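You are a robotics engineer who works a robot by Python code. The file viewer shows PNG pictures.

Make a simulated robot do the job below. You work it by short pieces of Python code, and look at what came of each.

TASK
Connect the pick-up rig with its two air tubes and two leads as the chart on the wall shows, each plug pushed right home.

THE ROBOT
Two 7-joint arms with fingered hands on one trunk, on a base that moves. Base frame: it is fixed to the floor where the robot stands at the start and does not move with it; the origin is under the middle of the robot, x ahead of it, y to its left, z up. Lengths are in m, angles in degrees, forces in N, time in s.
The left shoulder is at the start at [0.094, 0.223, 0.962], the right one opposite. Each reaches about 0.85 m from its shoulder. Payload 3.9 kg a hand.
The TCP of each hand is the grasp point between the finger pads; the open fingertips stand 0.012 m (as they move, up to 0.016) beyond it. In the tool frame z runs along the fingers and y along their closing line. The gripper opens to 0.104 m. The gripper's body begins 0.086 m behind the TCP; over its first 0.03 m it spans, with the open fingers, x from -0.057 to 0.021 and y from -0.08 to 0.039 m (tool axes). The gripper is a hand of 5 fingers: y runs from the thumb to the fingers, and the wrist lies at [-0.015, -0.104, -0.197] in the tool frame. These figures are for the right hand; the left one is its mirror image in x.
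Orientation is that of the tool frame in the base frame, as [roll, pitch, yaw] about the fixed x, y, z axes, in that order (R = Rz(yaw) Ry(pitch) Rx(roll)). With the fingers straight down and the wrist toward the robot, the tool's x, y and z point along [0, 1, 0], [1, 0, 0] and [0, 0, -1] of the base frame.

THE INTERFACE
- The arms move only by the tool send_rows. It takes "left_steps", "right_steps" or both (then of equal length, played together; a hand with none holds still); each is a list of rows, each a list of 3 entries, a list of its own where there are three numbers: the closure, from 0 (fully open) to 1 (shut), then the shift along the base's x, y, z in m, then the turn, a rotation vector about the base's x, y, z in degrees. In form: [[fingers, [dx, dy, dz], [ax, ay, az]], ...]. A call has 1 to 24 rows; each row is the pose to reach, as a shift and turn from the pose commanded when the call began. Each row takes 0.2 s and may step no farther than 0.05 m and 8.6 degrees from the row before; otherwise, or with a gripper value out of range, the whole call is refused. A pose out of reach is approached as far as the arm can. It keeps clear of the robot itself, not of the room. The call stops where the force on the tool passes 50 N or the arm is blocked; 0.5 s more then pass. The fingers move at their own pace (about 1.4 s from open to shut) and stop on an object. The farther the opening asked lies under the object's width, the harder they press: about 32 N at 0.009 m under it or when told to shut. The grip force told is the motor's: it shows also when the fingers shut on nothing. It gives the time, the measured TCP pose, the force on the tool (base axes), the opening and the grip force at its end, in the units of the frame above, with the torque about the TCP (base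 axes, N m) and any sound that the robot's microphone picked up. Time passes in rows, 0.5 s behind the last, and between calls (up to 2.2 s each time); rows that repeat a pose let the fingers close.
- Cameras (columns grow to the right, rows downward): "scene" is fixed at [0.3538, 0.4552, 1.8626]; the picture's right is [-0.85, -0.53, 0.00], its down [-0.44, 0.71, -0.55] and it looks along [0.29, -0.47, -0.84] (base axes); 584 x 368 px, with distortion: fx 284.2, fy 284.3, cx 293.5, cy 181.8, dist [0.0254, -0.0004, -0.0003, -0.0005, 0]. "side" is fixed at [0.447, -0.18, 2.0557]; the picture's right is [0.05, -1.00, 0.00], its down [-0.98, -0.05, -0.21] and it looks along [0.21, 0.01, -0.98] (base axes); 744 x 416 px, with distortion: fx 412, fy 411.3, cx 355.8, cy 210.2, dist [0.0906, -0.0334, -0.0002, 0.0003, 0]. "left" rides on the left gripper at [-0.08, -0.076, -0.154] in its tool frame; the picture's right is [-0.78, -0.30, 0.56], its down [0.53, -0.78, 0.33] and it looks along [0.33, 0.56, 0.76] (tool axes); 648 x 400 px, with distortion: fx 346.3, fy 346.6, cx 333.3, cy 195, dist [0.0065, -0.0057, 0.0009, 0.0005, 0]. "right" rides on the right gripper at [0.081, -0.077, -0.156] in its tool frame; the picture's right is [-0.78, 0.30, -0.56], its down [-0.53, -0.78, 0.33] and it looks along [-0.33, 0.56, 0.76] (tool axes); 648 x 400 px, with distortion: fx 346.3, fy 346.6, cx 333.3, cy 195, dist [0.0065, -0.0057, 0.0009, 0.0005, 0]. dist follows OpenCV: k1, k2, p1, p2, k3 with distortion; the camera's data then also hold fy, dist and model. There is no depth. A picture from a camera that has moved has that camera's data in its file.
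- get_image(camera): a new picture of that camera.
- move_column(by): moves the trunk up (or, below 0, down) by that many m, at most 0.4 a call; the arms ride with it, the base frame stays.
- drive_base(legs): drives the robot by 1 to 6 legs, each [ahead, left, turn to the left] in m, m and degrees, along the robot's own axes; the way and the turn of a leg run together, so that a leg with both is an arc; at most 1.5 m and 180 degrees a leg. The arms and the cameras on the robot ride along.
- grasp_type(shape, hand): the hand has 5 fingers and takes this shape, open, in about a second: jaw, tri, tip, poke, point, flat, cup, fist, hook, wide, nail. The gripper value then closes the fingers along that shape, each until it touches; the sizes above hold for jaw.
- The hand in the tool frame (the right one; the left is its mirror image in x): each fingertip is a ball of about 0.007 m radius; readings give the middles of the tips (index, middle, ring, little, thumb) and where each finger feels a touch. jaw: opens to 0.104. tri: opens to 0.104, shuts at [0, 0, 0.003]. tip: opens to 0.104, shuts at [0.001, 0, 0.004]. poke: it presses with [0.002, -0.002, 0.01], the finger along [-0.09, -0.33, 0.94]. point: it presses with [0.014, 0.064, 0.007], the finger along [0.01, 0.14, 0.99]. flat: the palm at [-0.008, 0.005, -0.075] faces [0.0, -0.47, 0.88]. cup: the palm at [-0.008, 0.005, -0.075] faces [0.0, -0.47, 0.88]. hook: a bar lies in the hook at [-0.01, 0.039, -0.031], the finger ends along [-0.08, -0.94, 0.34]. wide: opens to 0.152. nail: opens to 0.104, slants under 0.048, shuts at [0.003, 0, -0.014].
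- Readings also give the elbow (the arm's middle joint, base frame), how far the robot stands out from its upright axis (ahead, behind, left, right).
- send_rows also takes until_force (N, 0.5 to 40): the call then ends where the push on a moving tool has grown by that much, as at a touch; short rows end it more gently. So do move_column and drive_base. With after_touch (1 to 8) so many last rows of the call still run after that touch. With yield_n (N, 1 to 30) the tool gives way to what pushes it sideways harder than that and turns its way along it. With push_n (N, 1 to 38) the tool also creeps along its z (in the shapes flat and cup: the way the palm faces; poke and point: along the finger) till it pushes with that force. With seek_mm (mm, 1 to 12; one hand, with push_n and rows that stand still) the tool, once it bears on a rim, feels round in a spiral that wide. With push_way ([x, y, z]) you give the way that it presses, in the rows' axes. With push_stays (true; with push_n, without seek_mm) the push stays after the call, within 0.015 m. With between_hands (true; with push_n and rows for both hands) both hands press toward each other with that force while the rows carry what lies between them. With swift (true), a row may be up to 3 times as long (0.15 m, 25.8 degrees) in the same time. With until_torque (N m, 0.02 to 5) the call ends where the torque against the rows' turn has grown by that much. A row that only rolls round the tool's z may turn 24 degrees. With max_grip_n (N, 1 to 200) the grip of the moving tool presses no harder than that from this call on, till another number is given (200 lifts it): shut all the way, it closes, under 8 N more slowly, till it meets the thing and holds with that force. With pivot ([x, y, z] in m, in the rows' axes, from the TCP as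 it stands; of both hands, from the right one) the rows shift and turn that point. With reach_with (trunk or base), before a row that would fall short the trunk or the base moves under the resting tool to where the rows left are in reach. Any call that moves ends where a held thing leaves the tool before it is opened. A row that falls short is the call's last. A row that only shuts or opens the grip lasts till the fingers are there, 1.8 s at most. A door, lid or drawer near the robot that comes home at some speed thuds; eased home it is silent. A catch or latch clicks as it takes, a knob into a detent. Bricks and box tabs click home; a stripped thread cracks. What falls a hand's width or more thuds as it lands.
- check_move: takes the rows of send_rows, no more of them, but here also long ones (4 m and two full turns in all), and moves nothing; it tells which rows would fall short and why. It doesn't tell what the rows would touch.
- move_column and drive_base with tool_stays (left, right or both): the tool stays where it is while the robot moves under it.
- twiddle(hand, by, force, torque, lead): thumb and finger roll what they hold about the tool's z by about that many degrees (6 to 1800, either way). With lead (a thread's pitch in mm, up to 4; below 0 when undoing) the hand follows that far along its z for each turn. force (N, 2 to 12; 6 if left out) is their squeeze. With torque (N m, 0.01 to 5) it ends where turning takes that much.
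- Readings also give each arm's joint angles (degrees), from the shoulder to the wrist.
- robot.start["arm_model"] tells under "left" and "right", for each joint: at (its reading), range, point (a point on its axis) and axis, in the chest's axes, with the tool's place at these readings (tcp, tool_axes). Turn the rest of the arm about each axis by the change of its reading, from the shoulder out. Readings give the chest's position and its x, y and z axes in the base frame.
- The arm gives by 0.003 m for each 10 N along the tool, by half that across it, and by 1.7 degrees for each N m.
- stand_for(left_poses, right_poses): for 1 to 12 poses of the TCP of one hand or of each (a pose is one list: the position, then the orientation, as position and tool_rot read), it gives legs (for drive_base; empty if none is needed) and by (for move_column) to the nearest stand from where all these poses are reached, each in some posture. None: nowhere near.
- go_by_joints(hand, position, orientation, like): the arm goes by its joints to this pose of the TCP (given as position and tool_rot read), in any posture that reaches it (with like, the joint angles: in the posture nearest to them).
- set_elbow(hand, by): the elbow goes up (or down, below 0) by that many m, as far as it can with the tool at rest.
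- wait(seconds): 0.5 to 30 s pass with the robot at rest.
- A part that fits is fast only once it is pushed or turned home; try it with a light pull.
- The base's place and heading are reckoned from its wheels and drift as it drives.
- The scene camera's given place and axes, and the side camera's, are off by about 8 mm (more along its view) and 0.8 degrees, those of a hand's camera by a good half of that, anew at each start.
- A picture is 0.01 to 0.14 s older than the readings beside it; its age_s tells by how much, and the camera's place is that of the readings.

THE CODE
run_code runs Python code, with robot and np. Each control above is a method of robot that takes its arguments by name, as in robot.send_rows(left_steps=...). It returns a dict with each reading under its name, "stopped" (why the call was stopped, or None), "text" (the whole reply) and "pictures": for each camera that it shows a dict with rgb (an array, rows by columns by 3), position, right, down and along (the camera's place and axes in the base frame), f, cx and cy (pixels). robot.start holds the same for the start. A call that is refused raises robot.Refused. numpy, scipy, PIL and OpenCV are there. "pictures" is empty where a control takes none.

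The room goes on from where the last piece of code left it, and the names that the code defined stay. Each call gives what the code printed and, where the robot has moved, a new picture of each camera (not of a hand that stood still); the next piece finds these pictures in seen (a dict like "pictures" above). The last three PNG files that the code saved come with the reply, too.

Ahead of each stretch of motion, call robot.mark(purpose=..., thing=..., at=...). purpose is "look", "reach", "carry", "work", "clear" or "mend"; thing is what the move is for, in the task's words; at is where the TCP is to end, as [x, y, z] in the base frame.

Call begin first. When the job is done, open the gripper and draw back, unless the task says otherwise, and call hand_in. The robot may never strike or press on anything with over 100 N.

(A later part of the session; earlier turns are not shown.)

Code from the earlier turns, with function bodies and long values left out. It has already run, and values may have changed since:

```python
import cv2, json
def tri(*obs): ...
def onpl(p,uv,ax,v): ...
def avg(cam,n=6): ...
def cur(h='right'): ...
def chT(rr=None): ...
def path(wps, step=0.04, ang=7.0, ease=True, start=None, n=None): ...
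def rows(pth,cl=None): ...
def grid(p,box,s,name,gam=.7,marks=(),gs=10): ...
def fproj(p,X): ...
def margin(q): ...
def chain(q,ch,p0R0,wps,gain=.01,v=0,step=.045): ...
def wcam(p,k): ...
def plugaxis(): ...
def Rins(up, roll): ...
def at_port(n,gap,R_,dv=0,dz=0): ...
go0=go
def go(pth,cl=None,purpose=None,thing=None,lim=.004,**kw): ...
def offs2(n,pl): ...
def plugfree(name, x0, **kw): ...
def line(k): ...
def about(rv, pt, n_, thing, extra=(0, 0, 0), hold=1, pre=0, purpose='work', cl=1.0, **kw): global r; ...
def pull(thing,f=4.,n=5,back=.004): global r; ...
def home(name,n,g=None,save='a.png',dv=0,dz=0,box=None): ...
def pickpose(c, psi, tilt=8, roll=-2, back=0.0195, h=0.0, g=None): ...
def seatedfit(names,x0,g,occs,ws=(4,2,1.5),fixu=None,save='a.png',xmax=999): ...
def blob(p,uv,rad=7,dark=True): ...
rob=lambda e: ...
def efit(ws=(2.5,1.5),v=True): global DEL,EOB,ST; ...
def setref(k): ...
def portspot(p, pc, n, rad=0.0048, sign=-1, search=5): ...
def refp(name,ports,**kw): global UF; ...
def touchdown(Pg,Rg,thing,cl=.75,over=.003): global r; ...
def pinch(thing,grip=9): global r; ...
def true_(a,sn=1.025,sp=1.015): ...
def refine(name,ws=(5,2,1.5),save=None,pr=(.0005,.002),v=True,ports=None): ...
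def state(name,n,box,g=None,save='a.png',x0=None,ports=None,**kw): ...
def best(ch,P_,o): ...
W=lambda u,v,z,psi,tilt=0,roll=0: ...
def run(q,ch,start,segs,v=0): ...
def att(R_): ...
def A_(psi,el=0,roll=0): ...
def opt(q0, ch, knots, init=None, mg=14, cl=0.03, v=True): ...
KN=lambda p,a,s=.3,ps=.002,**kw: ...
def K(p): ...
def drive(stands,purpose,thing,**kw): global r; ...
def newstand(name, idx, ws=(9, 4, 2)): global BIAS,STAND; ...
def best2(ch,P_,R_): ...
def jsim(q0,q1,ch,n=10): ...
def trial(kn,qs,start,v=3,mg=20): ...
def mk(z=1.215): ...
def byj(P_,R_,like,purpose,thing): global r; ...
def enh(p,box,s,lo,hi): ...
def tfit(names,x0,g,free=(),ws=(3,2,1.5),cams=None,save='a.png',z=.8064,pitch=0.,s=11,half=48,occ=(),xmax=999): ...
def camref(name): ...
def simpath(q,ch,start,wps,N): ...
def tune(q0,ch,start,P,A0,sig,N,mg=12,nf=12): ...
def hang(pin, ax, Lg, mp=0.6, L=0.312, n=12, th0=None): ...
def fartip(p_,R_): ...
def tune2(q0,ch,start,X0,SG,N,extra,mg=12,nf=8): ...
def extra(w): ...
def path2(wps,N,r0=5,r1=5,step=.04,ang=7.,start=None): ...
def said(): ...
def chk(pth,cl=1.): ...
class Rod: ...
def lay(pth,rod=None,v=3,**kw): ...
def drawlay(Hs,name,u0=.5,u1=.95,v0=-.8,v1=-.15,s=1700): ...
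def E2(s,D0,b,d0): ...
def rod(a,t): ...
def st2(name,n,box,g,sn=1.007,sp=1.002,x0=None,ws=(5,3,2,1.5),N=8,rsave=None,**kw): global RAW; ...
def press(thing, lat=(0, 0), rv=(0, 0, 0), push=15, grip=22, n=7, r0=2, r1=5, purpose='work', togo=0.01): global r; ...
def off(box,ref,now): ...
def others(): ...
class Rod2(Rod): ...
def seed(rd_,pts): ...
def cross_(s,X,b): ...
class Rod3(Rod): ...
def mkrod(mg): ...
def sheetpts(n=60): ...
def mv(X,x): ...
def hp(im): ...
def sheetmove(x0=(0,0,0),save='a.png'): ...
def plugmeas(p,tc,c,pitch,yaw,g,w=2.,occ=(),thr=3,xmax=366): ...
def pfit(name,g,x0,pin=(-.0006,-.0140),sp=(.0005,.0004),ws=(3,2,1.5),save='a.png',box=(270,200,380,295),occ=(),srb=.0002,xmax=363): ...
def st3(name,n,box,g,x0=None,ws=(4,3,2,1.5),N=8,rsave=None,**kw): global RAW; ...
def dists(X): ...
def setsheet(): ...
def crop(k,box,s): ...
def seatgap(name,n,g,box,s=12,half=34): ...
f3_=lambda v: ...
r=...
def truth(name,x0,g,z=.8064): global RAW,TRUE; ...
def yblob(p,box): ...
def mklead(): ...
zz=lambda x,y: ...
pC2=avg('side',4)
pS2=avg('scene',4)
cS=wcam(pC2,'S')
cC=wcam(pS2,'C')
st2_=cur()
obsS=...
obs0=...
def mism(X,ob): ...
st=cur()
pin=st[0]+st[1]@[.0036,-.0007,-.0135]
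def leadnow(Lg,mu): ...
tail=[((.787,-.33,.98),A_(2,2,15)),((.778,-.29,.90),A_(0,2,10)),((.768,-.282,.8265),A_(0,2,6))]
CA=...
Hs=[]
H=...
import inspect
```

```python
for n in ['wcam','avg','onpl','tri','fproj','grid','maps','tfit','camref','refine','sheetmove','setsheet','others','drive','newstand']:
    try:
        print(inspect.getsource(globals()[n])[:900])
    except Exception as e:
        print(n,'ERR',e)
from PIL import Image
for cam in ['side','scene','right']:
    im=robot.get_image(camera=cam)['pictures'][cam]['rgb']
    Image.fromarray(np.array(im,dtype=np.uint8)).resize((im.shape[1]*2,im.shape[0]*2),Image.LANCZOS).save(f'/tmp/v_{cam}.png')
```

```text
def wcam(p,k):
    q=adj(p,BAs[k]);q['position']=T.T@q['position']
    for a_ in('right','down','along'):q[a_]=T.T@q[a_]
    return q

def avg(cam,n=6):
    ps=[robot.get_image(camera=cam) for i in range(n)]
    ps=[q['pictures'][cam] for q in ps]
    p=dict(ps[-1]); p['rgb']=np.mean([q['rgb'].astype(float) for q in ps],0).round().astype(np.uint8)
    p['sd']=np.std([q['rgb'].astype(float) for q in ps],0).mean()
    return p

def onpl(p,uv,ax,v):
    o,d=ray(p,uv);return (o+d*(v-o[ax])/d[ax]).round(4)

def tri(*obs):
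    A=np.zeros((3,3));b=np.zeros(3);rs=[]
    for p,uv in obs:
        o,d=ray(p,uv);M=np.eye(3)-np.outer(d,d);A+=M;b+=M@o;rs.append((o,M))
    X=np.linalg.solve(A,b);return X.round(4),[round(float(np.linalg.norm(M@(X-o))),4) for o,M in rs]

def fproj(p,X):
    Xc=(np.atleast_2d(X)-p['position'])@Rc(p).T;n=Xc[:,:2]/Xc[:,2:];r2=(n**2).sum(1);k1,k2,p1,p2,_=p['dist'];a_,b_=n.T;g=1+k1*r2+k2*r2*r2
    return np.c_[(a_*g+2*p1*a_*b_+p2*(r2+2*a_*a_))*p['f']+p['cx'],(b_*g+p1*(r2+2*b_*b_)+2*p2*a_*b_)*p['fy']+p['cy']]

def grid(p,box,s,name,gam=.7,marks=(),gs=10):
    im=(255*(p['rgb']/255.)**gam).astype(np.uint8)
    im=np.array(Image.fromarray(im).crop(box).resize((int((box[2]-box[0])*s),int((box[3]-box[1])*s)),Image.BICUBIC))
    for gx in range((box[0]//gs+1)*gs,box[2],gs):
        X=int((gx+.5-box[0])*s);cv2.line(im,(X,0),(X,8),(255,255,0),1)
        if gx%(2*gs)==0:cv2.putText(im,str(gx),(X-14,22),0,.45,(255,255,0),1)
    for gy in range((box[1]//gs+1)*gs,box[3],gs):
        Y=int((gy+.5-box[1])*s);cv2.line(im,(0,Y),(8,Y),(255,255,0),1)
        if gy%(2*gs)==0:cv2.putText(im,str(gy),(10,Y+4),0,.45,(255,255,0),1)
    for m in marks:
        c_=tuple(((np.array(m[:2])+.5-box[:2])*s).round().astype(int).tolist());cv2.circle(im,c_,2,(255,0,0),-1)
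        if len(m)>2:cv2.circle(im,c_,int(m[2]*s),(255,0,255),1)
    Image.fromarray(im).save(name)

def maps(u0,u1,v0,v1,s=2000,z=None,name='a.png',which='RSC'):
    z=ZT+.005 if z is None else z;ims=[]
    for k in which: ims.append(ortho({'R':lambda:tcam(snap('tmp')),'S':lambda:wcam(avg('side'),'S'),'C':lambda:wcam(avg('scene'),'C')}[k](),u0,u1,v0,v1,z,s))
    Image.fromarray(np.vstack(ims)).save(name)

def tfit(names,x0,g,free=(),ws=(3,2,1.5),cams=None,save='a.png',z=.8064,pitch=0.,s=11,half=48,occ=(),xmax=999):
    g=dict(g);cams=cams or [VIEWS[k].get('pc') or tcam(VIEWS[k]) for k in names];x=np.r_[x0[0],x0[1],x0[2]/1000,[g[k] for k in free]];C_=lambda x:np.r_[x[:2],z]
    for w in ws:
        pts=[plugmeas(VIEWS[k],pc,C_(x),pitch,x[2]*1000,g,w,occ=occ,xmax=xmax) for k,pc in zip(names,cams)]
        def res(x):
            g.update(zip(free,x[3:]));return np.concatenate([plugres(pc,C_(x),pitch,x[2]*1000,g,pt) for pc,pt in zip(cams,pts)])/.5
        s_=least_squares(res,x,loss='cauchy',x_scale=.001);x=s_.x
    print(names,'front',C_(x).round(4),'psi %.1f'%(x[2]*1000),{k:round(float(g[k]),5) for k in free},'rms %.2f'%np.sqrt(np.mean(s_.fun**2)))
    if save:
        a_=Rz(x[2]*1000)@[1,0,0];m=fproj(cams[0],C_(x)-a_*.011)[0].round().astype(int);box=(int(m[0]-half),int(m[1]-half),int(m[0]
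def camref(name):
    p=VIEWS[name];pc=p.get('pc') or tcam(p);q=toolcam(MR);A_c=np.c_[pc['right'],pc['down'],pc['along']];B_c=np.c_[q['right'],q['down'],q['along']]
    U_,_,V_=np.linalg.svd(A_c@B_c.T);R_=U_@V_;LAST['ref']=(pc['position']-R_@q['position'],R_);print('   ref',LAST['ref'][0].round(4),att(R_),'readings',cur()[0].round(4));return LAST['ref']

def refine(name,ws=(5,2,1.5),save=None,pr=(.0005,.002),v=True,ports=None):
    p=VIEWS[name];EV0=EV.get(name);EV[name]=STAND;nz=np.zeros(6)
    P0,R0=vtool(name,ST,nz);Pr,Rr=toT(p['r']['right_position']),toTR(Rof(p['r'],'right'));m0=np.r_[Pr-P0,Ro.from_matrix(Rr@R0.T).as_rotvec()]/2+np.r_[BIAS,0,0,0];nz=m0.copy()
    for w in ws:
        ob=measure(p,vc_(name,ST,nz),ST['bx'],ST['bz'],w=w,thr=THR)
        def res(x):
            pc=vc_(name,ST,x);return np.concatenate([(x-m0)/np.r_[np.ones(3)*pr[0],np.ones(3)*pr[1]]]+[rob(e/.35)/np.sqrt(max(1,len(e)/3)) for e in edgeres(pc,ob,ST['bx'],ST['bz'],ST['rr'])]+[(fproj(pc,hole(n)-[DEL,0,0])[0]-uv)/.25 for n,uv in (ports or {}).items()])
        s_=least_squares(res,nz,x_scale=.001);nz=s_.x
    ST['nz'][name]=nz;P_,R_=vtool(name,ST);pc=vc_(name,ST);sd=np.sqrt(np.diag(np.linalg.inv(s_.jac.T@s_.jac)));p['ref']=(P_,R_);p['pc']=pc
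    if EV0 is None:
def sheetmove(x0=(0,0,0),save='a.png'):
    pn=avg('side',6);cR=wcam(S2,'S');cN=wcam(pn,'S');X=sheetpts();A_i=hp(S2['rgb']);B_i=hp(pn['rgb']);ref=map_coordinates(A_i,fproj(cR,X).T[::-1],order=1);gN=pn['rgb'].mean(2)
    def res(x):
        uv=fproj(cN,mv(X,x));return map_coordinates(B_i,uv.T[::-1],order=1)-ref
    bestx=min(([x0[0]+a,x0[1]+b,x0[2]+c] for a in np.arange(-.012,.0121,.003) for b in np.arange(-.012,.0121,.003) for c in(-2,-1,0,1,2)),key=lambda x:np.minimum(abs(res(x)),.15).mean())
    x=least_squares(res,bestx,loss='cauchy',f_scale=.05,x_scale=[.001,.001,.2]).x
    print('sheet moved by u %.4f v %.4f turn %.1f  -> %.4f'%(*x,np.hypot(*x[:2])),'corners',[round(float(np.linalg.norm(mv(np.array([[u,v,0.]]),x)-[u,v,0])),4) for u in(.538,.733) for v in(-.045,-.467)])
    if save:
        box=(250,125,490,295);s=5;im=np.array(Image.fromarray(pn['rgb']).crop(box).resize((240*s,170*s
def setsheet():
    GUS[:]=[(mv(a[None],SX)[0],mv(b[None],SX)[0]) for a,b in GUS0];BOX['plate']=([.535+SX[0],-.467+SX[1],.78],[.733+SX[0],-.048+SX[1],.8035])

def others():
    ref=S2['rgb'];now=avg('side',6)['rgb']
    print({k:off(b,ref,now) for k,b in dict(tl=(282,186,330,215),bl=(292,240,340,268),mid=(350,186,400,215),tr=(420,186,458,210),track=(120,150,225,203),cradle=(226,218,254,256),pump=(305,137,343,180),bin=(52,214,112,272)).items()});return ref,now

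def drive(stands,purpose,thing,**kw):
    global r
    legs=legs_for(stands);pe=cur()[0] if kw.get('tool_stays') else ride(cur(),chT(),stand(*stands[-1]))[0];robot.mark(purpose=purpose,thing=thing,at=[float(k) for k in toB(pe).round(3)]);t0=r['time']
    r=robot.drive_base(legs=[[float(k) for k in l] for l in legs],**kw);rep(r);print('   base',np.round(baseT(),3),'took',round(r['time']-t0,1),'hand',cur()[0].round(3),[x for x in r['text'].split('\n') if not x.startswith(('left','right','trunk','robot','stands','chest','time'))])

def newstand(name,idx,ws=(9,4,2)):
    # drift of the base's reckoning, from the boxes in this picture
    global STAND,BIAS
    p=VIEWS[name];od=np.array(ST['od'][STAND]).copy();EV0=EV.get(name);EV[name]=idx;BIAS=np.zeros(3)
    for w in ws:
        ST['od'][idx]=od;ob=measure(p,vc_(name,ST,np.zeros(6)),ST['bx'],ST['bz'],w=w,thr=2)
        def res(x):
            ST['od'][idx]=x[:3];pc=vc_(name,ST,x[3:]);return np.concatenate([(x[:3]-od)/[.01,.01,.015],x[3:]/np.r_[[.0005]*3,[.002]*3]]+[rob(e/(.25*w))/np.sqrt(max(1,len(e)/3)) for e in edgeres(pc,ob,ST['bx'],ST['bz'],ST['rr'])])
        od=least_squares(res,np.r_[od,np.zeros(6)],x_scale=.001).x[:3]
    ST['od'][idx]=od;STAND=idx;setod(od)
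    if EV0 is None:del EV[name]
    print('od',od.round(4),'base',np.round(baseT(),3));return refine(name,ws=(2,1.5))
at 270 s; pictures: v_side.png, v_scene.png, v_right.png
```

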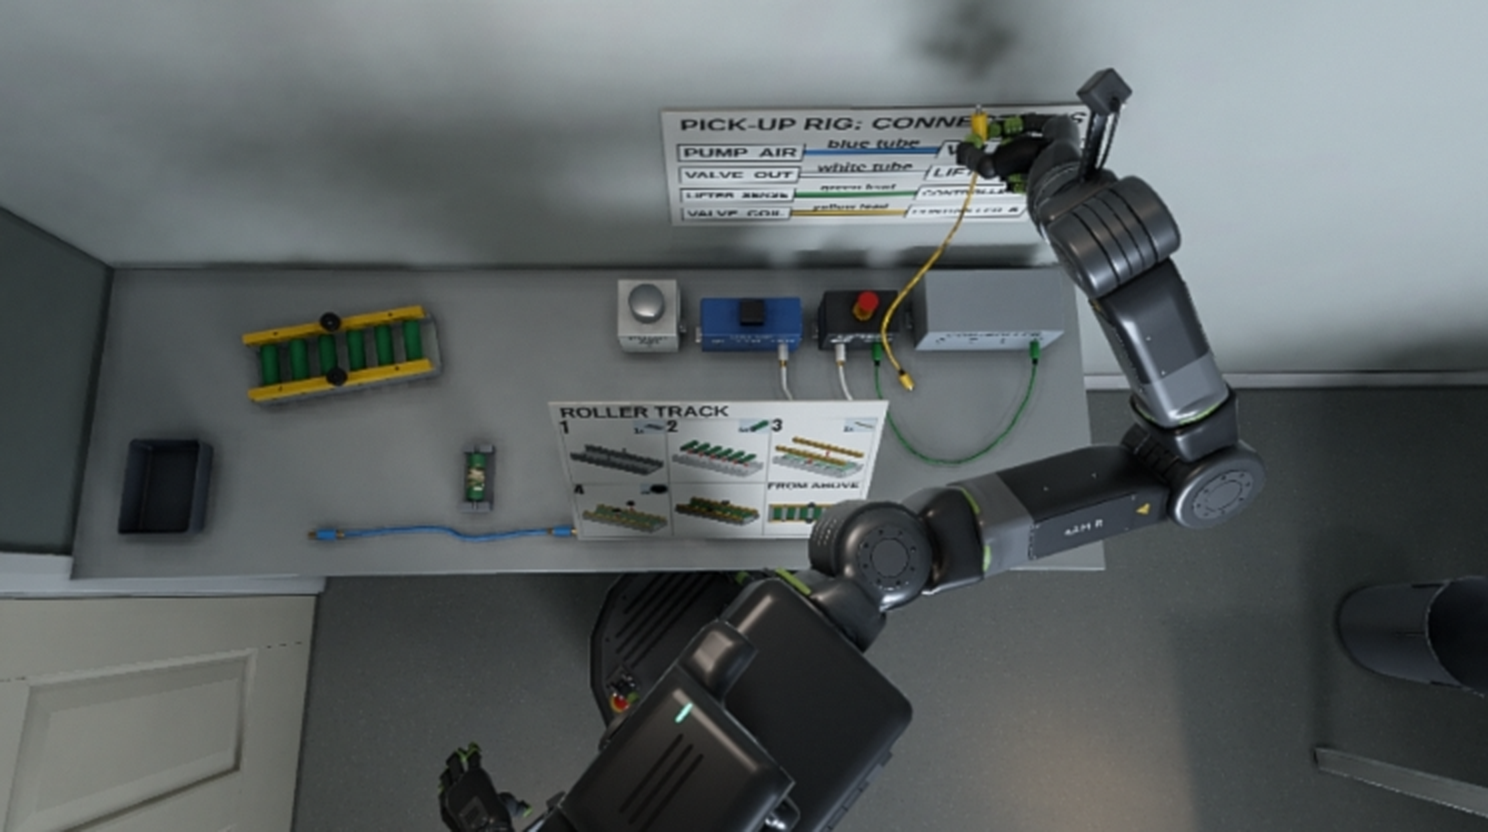

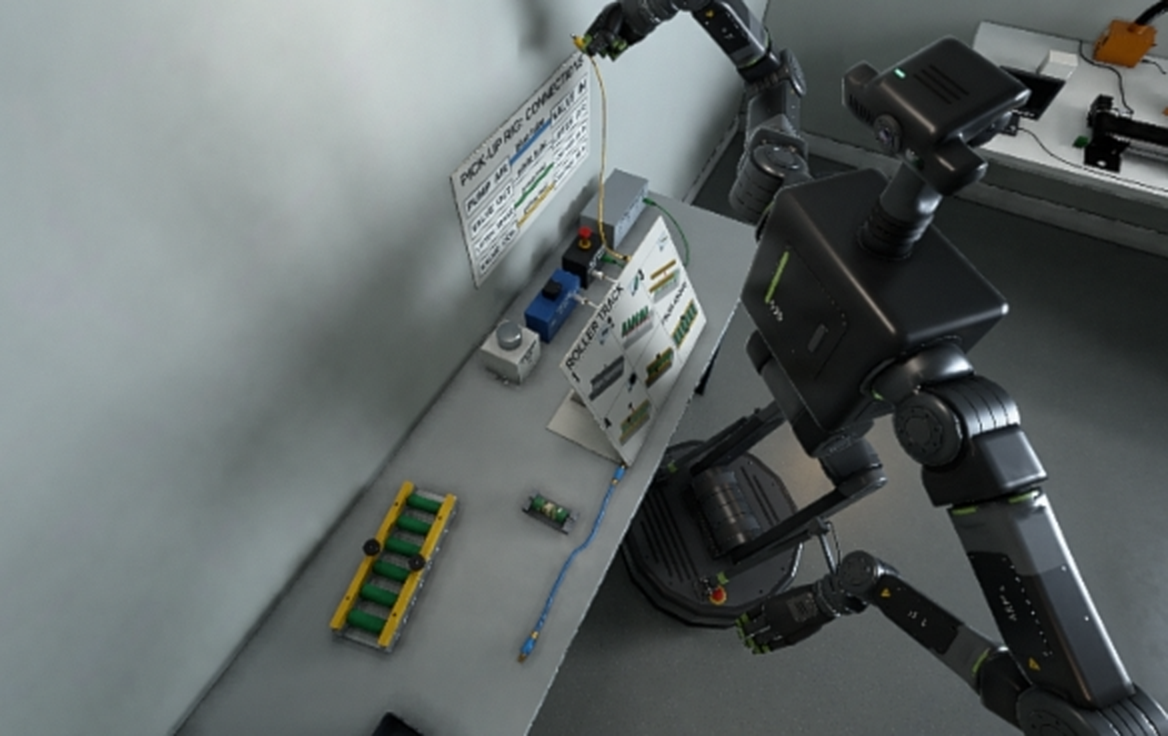

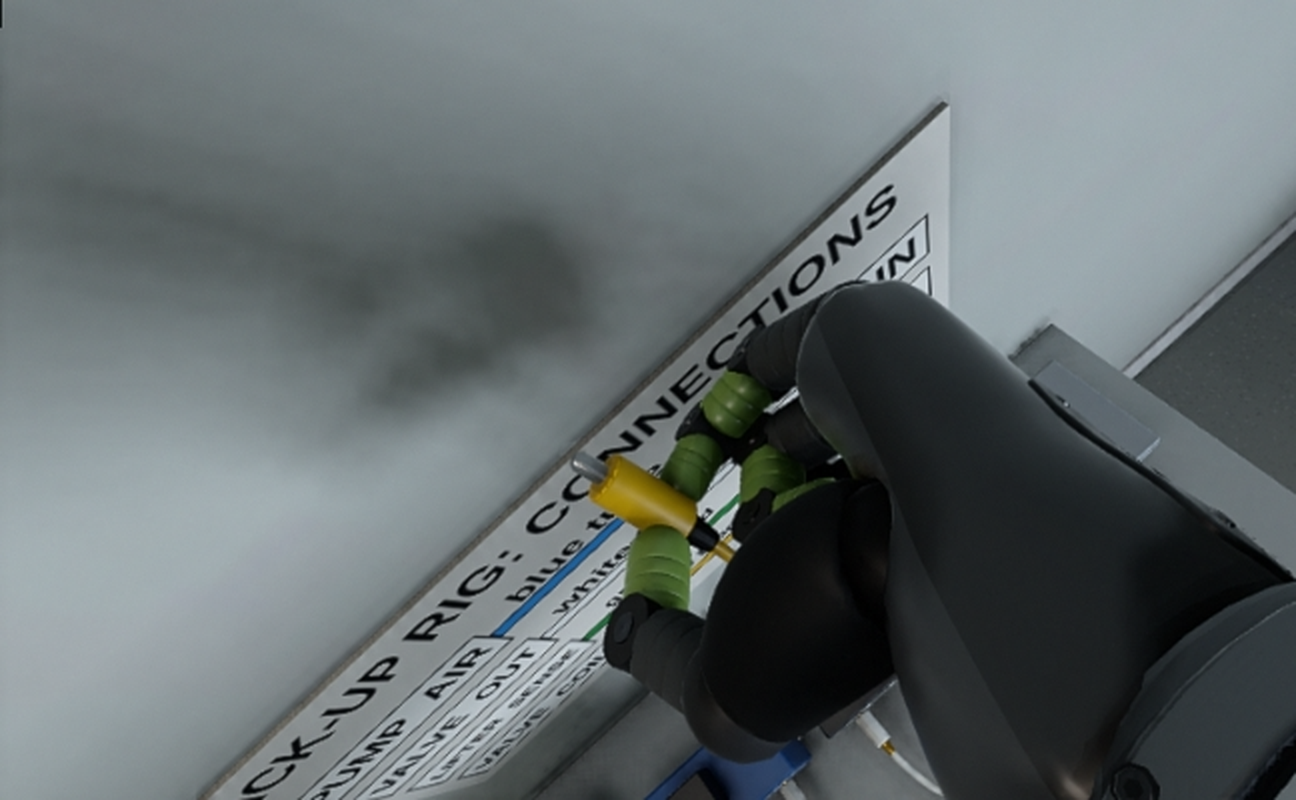

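```python
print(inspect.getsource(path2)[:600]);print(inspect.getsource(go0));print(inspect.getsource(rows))
st=cur();print(st[0].round(3),att(st[1]),r['right_joint angles']);pin=st[0]+st[1]@[.0036,-.0007,-.0135]
q0=np.array(r['right_joint angles'],float);ch=chT()
UP=[((.80,-.52,1.372),A_(21,58,24)),((.765,-.565,1.398),A_(25,66,18)),((.728,-.64,1.40),A_(28,70,15))]
DN=[((.728,-.60,1.372),A_(35,67,19)),((.737,-.49,1.342),A_(34,57,29)),((.762,-.44,1.22),A_(17,27,38)),((.785,-.39,1.09),A_(4,5,24)),((.787,-.33,.98),A_(2,2,15)),((.778,-.29,.90),A_(0,2,10)),(at_port('VC',.010,Rins(0,6)),Rins(0,6))]
q1=chain(q0,ch,st,UP,v=2);print(q1)
print(chain(q1[0],ch,(np.array(UP[-1][0]),UP[-1][1]),DN,v=2))
for Lg,mu in((.085,.25),):
    rd=leadnow(Lg,mu);pth=path(UP,start=st,step=.012)
    rd,H=lay(pth,rd,v=2)
    rd,H2=lay(path(DN,start=pth[-1],step=.02),rd,v=3)
```

```text
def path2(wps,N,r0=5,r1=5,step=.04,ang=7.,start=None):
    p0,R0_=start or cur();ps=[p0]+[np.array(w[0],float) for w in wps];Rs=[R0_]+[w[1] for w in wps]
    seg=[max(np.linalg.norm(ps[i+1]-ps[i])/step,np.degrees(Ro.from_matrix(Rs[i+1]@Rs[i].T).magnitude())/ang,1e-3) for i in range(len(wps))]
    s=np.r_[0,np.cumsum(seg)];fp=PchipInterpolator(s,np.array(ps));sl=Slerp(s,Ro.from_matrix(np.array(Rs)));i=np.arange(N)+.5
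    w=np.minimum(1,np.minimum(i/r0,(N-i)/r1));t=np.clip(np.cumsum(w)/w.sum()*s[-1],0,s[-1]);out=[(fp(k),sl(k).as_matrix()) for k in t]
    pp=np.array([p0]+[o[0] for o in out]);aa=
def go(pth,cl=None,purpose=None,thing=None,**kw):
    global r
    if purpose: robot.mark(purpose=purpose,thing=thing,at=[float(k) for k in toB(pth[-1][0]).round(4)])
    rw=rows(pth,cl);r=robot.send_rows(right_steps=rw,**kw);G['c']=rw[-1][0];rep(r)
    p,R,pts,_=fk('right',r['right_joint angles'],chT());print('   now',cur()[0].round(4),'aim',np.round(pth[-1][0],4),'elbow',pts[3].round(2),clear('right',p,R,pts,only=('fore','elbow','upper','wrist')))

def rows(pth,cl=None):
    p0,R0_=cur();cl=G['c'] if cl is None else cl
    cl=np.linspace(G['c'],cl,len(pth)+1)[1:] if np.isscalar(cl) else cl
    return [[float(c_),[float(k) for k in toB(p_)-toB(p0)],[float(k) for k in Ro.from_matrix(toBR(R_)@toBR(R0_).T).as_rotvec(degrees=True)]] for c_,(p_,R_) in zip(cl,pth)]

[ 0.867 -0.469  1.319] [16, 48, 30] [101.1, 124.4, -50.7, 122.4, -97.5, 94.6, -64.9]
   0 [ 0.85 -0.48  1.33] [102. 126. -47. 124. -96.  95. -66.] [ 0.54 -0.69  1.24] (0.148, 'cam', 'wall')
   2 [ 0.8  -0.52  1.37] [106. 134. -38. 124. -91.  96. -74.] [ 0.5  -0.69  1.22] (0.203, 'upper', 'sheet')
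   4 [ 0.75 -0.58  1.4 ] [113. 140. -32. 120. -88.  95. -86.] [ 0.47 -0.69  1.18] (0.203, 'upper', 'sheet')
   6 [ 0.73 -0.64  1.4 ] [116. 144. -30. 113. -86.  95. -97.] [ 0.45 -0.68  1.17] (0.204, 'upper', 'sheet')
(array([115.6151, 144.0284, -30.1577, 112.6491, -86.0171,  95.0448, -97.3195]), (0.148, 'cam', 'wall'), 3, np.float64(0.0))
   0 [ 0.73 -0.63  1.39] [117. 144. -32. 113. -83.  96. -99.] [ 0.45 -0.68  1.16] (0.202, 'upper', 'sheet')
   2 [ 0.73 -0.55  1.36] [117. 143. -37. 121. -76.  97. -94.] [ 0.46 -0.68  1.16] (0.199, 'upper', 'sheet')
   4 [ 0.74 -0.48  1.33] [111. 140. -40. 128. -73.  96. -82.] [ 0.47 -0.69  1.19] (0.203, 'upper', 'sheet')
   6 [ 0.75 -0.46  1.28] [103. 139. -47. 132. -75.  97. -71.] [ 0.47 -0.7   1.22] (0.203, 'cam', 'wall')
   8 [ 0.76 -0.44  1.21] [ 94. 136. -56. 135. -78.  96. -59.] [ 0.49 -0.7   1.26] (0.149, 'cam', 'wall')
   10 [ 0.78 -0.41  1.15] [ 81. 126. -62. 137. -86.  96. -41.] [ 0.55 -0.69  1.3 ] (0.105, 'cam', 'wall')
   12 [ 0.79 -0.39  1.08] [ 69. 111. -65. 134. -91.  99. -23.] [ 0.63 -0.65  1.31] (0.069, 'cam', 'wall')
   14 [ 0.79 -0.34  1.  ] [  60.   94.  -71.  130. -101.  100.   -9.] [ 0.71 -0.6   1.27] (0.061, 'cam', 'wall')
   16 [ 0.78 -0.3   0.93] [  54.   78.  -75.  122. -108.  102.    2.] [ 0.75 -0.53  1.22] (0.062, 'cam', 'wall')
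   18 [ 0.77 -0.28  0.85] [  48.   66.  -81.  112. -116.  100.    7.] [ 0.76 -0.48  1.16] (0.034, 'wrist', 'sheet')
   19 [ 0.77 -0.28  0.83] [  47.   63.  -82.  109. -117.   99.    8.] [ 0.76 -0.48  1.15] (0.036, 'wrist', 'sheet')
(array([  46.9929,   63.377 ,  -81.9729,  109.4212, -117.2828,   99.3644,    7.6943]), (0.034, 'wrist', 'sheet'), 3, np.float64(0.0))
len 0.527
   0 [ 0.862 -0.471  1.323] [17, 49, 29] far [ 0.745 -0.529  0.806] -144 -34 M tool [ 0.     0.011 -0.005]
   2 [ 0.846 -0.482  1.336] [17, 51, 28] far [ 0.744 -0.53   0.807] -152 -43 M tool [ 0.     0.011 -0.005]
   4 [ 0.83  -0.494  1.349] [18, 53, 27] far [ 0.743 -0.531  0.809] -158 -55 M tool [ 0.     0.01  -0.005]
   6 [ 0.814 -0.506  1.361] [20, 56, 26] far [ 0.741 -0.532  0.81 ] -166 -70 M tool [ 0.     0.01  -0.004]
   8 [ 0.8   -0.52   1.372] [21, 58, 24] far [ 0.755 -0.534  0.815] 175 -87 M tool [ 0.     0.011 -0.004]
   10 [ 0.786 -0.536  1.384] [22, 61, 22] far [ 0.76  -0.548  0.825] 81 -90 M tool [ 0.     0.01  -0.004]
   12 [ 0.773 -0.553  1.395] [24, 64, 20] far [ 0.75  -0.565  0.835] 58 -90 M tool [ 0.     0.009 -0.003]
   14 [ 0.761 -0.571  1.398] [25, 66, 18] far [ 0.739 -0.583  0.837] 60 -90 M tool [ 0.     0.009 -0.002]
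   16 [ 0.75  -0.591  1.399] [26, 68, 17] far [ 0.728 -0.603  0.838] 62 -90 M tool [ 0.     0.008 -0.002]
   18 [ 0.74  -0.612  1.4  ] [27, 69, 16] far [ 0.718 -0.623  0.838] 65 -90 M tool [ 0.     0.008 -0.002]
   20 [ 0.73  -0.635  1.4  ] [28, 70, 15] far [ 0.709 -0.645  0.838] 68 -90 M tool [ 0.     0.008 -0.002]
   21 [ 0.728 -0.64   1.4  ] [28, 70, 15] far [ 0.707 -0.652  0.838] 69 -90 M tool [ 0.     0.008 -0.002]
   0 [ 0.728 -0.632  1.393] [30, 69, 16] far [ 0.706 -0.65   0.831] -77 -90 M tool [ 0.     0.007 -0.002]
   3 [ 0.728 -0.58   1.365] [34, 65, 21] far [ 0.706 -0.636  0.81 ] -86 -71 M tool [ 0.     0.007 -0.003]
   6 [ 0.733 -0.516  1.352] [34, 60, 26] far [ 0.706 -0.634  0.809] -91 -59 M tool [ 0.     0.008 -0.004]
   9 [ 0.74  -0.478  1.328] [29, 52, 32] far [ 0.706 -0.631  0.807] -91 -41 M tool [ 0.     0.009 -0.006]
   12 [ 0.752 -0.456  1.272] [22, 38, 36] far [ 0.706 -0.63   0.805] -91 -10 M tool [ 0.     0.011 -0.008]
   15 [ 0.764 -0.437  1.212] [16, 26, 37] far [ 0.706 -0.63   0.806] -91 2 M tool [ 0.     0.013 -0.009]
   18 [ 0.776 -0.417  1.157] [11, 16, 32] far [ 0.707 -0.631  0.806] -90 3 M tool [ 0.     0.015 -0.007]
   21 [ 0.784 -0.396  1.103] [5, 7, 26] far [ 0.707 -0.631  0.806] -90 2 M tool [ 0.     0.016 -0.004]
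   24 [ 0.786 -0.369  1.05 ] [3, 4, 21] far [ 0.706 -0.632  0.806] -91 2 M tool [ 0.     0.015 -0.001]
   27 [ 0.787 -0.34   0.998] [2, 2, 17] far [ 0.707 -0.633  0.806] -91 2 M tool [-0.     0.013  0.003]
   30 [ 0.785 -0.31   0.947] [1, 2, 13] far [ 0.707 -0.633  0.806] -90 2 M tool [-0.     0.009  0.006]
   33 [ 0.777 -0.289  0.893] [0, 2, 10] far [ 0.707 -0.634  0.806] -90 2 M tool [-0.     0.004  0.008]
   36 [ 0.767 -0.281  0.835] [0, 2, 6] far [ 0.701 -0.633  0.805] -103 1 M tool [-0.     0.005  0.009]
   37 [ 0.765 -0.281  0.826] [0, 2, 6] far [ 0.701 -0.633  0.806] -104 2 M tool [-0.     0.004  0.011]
at 270 s; pictures: none, as the robot has not moved
```

```python
UP=[((.805,-.515,1.372),A_(21,57,24)),((.768,-.56,1.396),A_(25,64,18)),((.73,-.632,1.40),A_(28,68,15))]
print(chain(q0,ch,st,UP),margin(chain(q0,ch,st,UP)[0]).round(0))
pth=path2(UP,20,3,7);chk(pth)
```

```text
(array([114.1099, 143.2932, -29.6665, 113.3831, -86.2069,  96.3861, -95.9569]), (0.146, 'cam', 'wall'), 4, np.float64(0.0)) [ 56.   4. 117.  31.  78.  19.  76.]
   max step 0.016 turn 1.9
   check: every row is in reach
right fingertips at the last pose, as now bent (base frame): [[0.768, -0.596, 1.407], [0.728, -0.622, 1.412], [0.717, -0.628, 1.4], [0.709, -0.632, 1.391], [0.752, -0.582, 1.41]]
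at 270 s; pictures: scene, side
```

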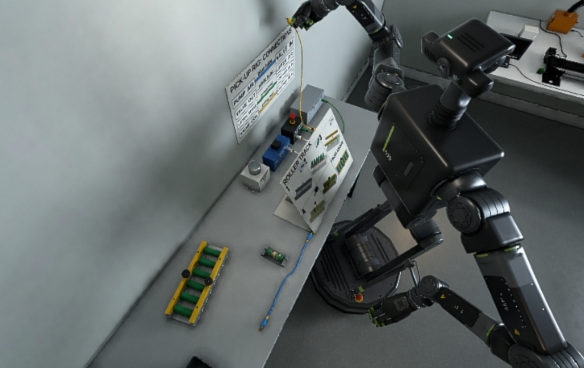

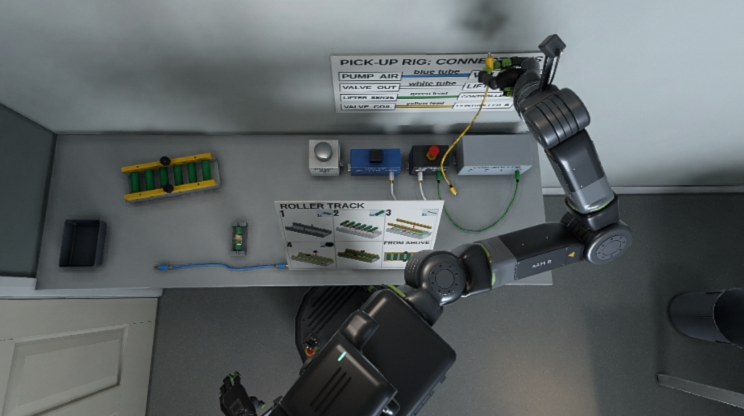

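```python
go(pth,[1.]*len(pth),'mend','yellow lead')
def crop2(name='a.png',n=3,bs=(400,130,560,260),bc=(255,70,375,170)):
    a=avg('side',n)['rgb'];b=avg('scene',n)['rgb']
    A=Image.fromarray(a).crop(bs).resize((800,650),Image.BICUBIC);B=Image.fromarray(b).crop(bc).resize((780,650),Image.BICUBIC)
    im=Image.new('RGB',(1580,650));im.paste(A,(0,0));im.paste(B,(800,0));im.save(name)
crop2()
```

```text
t 274.2 stopped None | pos [0.7674, -0.5809, 1.3996] T [ 0.7283 -0.6293  1.3996] rot [-164.4, -68.0, 31.2] F [0.1, -0.3, -1.0] w 0.0084 14.3 q [116.3, 141.1, -28.5, 113.3, -87.7, 99.8, -96.1] el [0.5127, -0.6449, 1.173] chest [0.2943, -0.2228, 1.264]
    right_touch : [[0.0031, 0.0051, -0.0128], None, None, None, [0.0031, -0.0071, -0.0157]]
    right joints allow a turn about the tool's z of : [70.0, -70.0]
   now [ 0.7286 -0.6326  1.3996] aim [ 0.73  -0.632  1.4  ] elbow [ 0.47 -0.68  1.17] (0.2, 'upper', 'sheet')
at 275 s; pictures: scene, right, side, a.png
```

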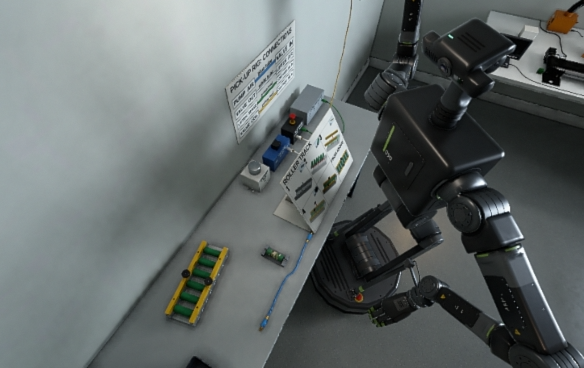

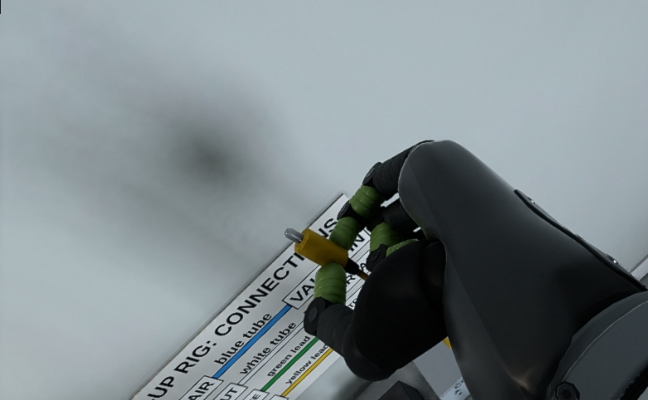

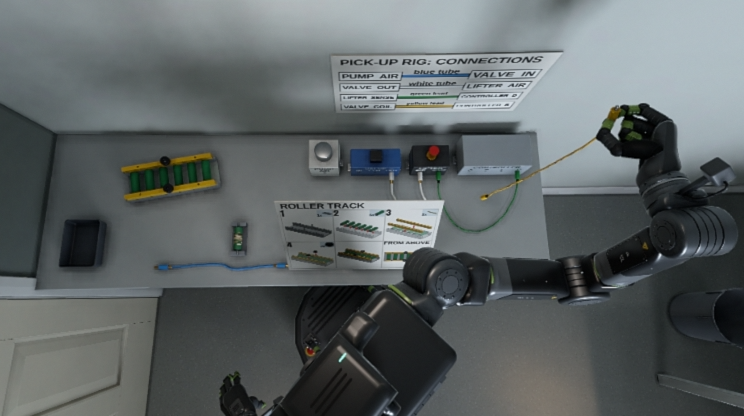

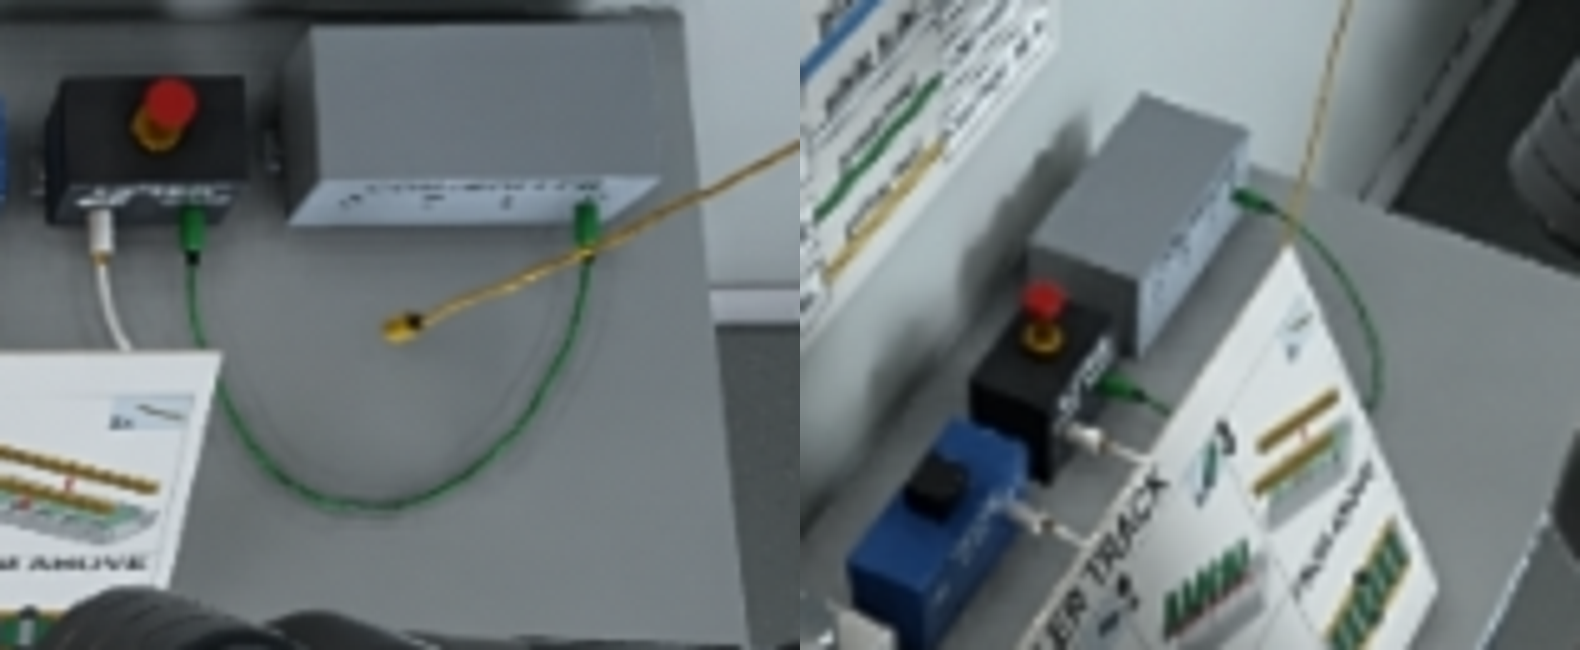

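```python
ps=avg('side',4);cS=wcam(ps,'S');grid(ps,(455,170,535,240),12,'a.png',gs=5)
for z in(.805,.82,.84):print(z,onpl(cS,(476.5,197),2,z),onpl(cS,(483,194),2,z),'| earlier',onpl(cS,(481,198.5),2,z))
print(ps['sd'],ps.get('age_s'))
p=seen['side'];grid(p,(455,170,535,240),12,'b.png',gs=5);print(p.get('age_s'))
```

```text
0.805 [ 0.7308 -0.5974  0.805 ] [ 0.7402 -0.618   0.805 ] | earlier [ 0.7259 -0.6108  0.805 ]
0.82 [ 0.7272 -0.5928  0.82  ] [ 0.7365 -0.6131  0.82  ] | earlier [ 0.7223 -0.6061  0.82  ]
0.84 [ 0.7224 -0.5866  0.84  ] [ 0.7315 -0.6067  0.84  ] | earlier [ 0.7176 -0.5997  0.84  ]
0.609955706489701 0.098
0.101
at 277 s; pictures: a.png, b.png
```

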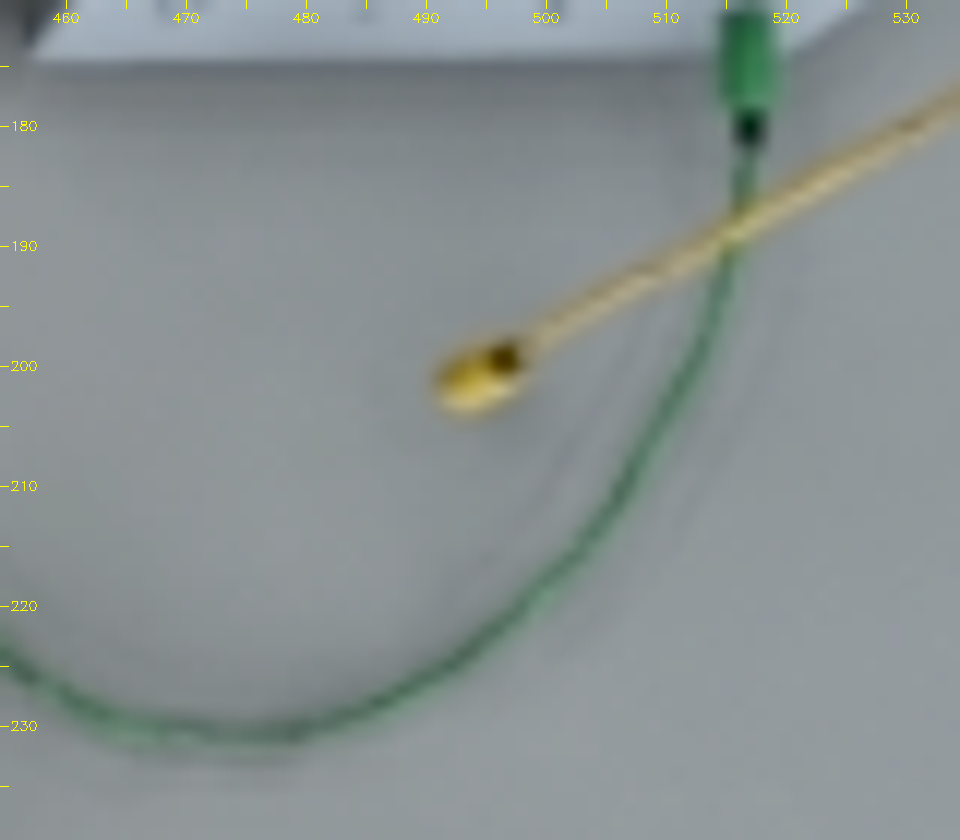

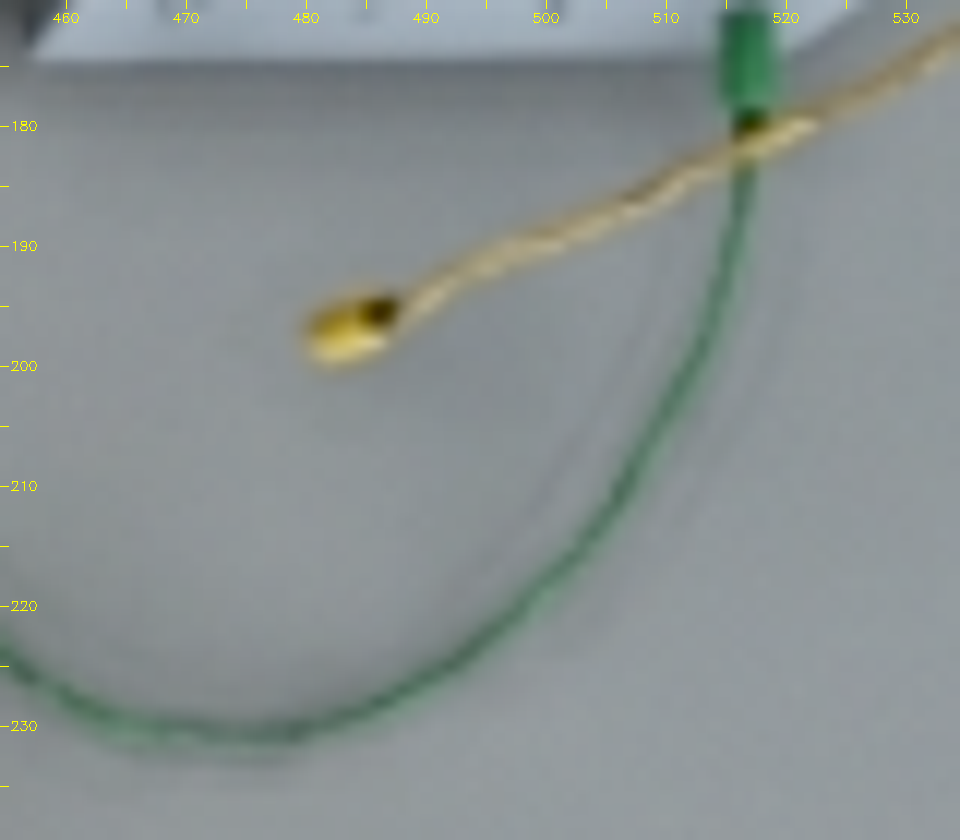

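```python
def ytip(p,box=(440,178,512,228)):
    im=p['rgb'].astype(float)[box[1]:box[3],box[0]:box[2]];y=(im[...,0]+im[...,1])/2-im[...,2];y=cv2.GaussianBlur(y,(0,0),1.5);m=y>.75*y.max();j,i=np.nonzero(m);w=y[m]
    return np.array([(i*w).sum()/w.sum()+box[0],(j*w).sum()/w.sum()+box[1]])
SW=[]
for k in range(7):
    a=robot.get_image(camera='side');p=a['pictures']['side'];uv=ytip(p);X=onpl(cS,uv,2,.845);SW.append((a.get('time',np.nan)-p['age_s'],*X[:2]));print(a.get('time'),p['age_s'],uv.round(1),X)
    if k<6:r=robot.wait(seconds=.5)
```

```text
None 0.1 [496.2 202. ] [ 0.7051 -0.6421  0.845 ]
None 0.111 [496.6 202.2] [ 0.7044 -0.6433  0.845 ]
None 0.089 [497.2 202.4] [ 0.7037 -0.6449  0.845 ]
None 0.101 [497.2 202.4] [ 0.7037 -0.6449  0.845 ]
None 0.096 [497.3 202.5] [ 0.7036 -0.6453  0.845 ]
None 0.12 [497.6 202.4] [ 0.7038 -0.6463  0.845 ]
None 0.098 [498.  202.5] [ 0.7035 -0.6473  0.845 ]
at 281 s; pictures: scene, side
```

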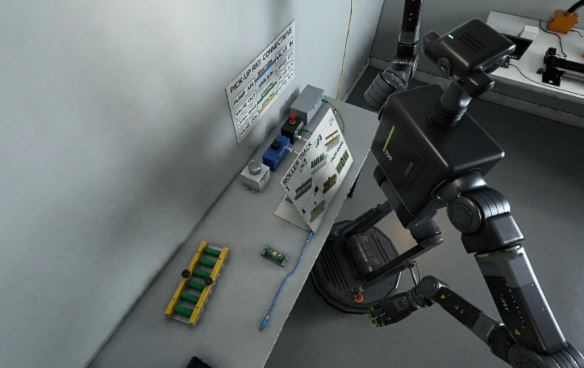

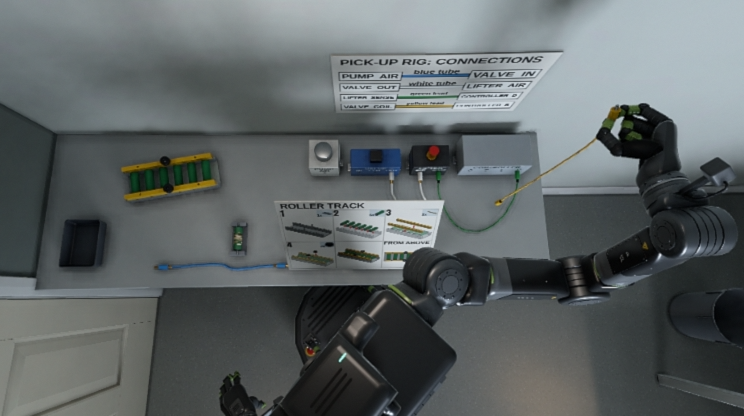

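```python
st=cur();q0=np.array(r['right_joint angles'],float);ch=chT();print(att(st[1]),margin(q0).round(0))
def hang(Lg,mu,L=.555):
    rd_=Rod3(Lg=Lg,L=L,n=20,mp=.5,nose=.009,rt=.002,mu=mu);pin=st[0]+st[1]@[.0036,-.0007,-.0135];ax=st[1]@plugaxis();b=pin-ax*.016
    seed(rd_,[b,b-ax*.05,(.706,-.648,1.2),(.706,-.647,.84)]);rd_.step(pin+[0,0,.03],ax);rd_.step(pin+[0,0,.01],ax);rd_.step(pin,ax);return rd_
DN=[((.728,-.59,1.393),A_(31,65,18)),((.732,-.53,1.377),A_(33,60,24)),((.738,-.47,1.345),A_(30,52,31)),((.76,-.43,1.24),A_(18,30,37)),((.785,-.385,1.10),A_(4,6,25)),((.787,-.33,.98),A_(2,2,15)),((.778,-.29,.90),A_(0,2,10)),(at_port('VC',.012,Rins(0,6)),Rins(0,6))]
print(chain(q0,ch,st,DN))
Hs=[]
for Lg,mu in((.085,.25),(.085,.1)):
    rd=hang(Lg,mu);print(Lg,mu,rd.far())
    rd,H2=lay(path(DN,start=st,step=.02),rd,v=3);Hs.append(H2)
drawlay(Hs,'a.png')
```

```text
[27, 68, 16] [ 54.   6. 118.  31.  76.  15.  76.]
(array([  47.4194,   63.2738,  -82.8084,  109.5161, -117.1595,   99.054 ,    8.109 ]), (0.032, 'wrist', 'sheet'), 6, np.float64(0.0))
len 0.558
0.085 0.25 (array([ 0.706, -0.648,  0.813]), 32, -90)
   0 [ 0.728 -0.622  1.398] [28, 67, 16] far [ 0.705 -0.642  0.812] -88 -90 M tool [ 0.     0.008 -0.002]
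   3 [ 0.729 -0.563  1.387] [32, 63, 21] far [ 0.705 -0.638  0.81 ] -87 -68 M tool [ 0.     0.008 -0.003]
   6 [ 0.734 -0.506  1.368] [32, 57, 27] far [ 0.705 -0.636  0.808] -90 -50 M tool [ 0.     0.009 -0.005]
   9 [ 0.74  -0.462  1.334] [28, 49, 32] far [ 0.705 -0.633  0.806] -91 -29 M tool [ 0.     0.01  -0.007]
   12 [ 0.752 -0.442  1.279] [21, 38, 36] far [ 0.705 -0.633  0.805] -91 -3 M tool [ 0.     0.012 -0.008]
   15 [ 0.764 -0.424  1.221] [16, 27, 36] far [ 0.705 -0.633  0.806] -91 4 M tool [ 0.     0.014 -0.008]
   18 [ 0.776 -0.406  1.165] [11, 17, 31] far [ 0.705 -0.633  0.806] -91 3 M tool [ 0.     0.015 -0.007]
   21 [ 0.785 -0.388  1.109] [5, 7, 26] far [ 0.705 -0.634  0.806] -91 2 M tool [ 0.     0.016 -0.004]
   24 [ 0.786 -0.365  1.054] [3, 4, 21] far [ 0.705 -0.635  0.806] -91 2 M tool [ 0.     0.015 -0.   ]
   27 [ 0.787 -0.34   1.   ] [2, 3, 17] far [ 0.705 -0.635  0.806] -92 2 M tool [-0.     0.012  0.003]
   30 [ 0.785 -0.311  0.947] [1, 2, 13] far [ 0.705 -0.636  0.806] -92 2 M tool [-0.     0.008  0.006]
   33 [ 0.777 -0.289  0.893] [0, 2, 10] far [ 0.705 -0.636  0.806] -92 2 M tool [-0.     0.003  0.009]
   36 [ 0.766 -0.281  0.835] [0, 2, 6] far [ 0.703 -0.637  0.806] -98 0 M tool [-0.     0.007  0.011]
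   37 [ 0.763 -0.281  0.826] [0, 2, 6] far [ 0.702 -0.636  0.806] -102 2 M tool [-0.     0.005  0.011]
len 0.558
0.085 0.1 (array([ 0.706, -0.648,  0.813]), 32, -90)
   0 [ 0.728 -0.622  1.398] [28, 67, 16] far [ 0.705 -0.642  0.812] -88 -90 M tool [ 0.     0.008 -0.002]
   3 [ 0.729 -0.563  1.387] [32, 63, 21] far [ 0.705 -0.638  0.81 ] -87 -68 M tool [ 0.     0.008 -0.003]
   6 [ 0.734 -0.506  1.368] [32, 57, 27] far [ 0.705 -0.635  0.808] -90 -50 M tool [ 0.     0.009 -0.005]
   9 [ 0.74  -0.462  1.334] [28, 49, 32] far [ 0.705 -0.632  0.806] -91 -29 M tool [ 0.     0.01  -0.007]
   12 [ 0.752 -0.442  1.279] [21, 38, 36] far [ 0.705 -0.631  0.805] -91 -3 M tool [ 0.     0.012 -0.008]
   15 [ 0.764 -0.424  1.221] [16, 27, 36] far [ 0.705 -0.632  0.806] -91 4 M tool [ 0.     0.014 -0.008]
   18 [ 0.776 -0.406  1.165] [11, 17, 31] far [ 0.705 -0.634  0.806] -91 3 M tool [ 0.     0.015 -0.007]
   21 [ 0.785 -0.388  1.109] [5, 7, 26] far [ 0.706 -0.638  0.806] -91 2 M tool [ 0.     0.016 -0.004]
   24 [ 0.786 -0.365  1.054] [3, 4, 21] far [ 0.715 -0.661  0.806] -79 2 M tool [ 0.     0.015 -0.001]
   27 [ 0.787 -0.34   1.   ] [2, 3, 17] far [ 0.72  -0.709  0.806] -72 2 M tool [ 0.     0.02  -0.001]
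   30 [ 0.785 -0.311  0.947] [1, 2, 13] far [ 0.728 -0.742  0.806] -65 2 M tool [ 0.     0.012 -0.002]
   33 [ 0.777 -0.289  0.893] [0, 2, 10] far [ 0.736 -0.769  0.806] -58 2 M tool [ 0.     0.009 -0.007]
   36 [ 0.766 -0.281  0.835] [0, 2, 6] far [ 0.741 -0.788  0.806] -53 2 M tool [ 0.     0.002 -0.011]
   37 [ 0.763 -0.281  0.826] [0, 2, 6] far [ 0.741 -0.79   0.806] -53 2 M tool [ 0.     0.001 -0.011]
at 281 s; pictures: a.png
```

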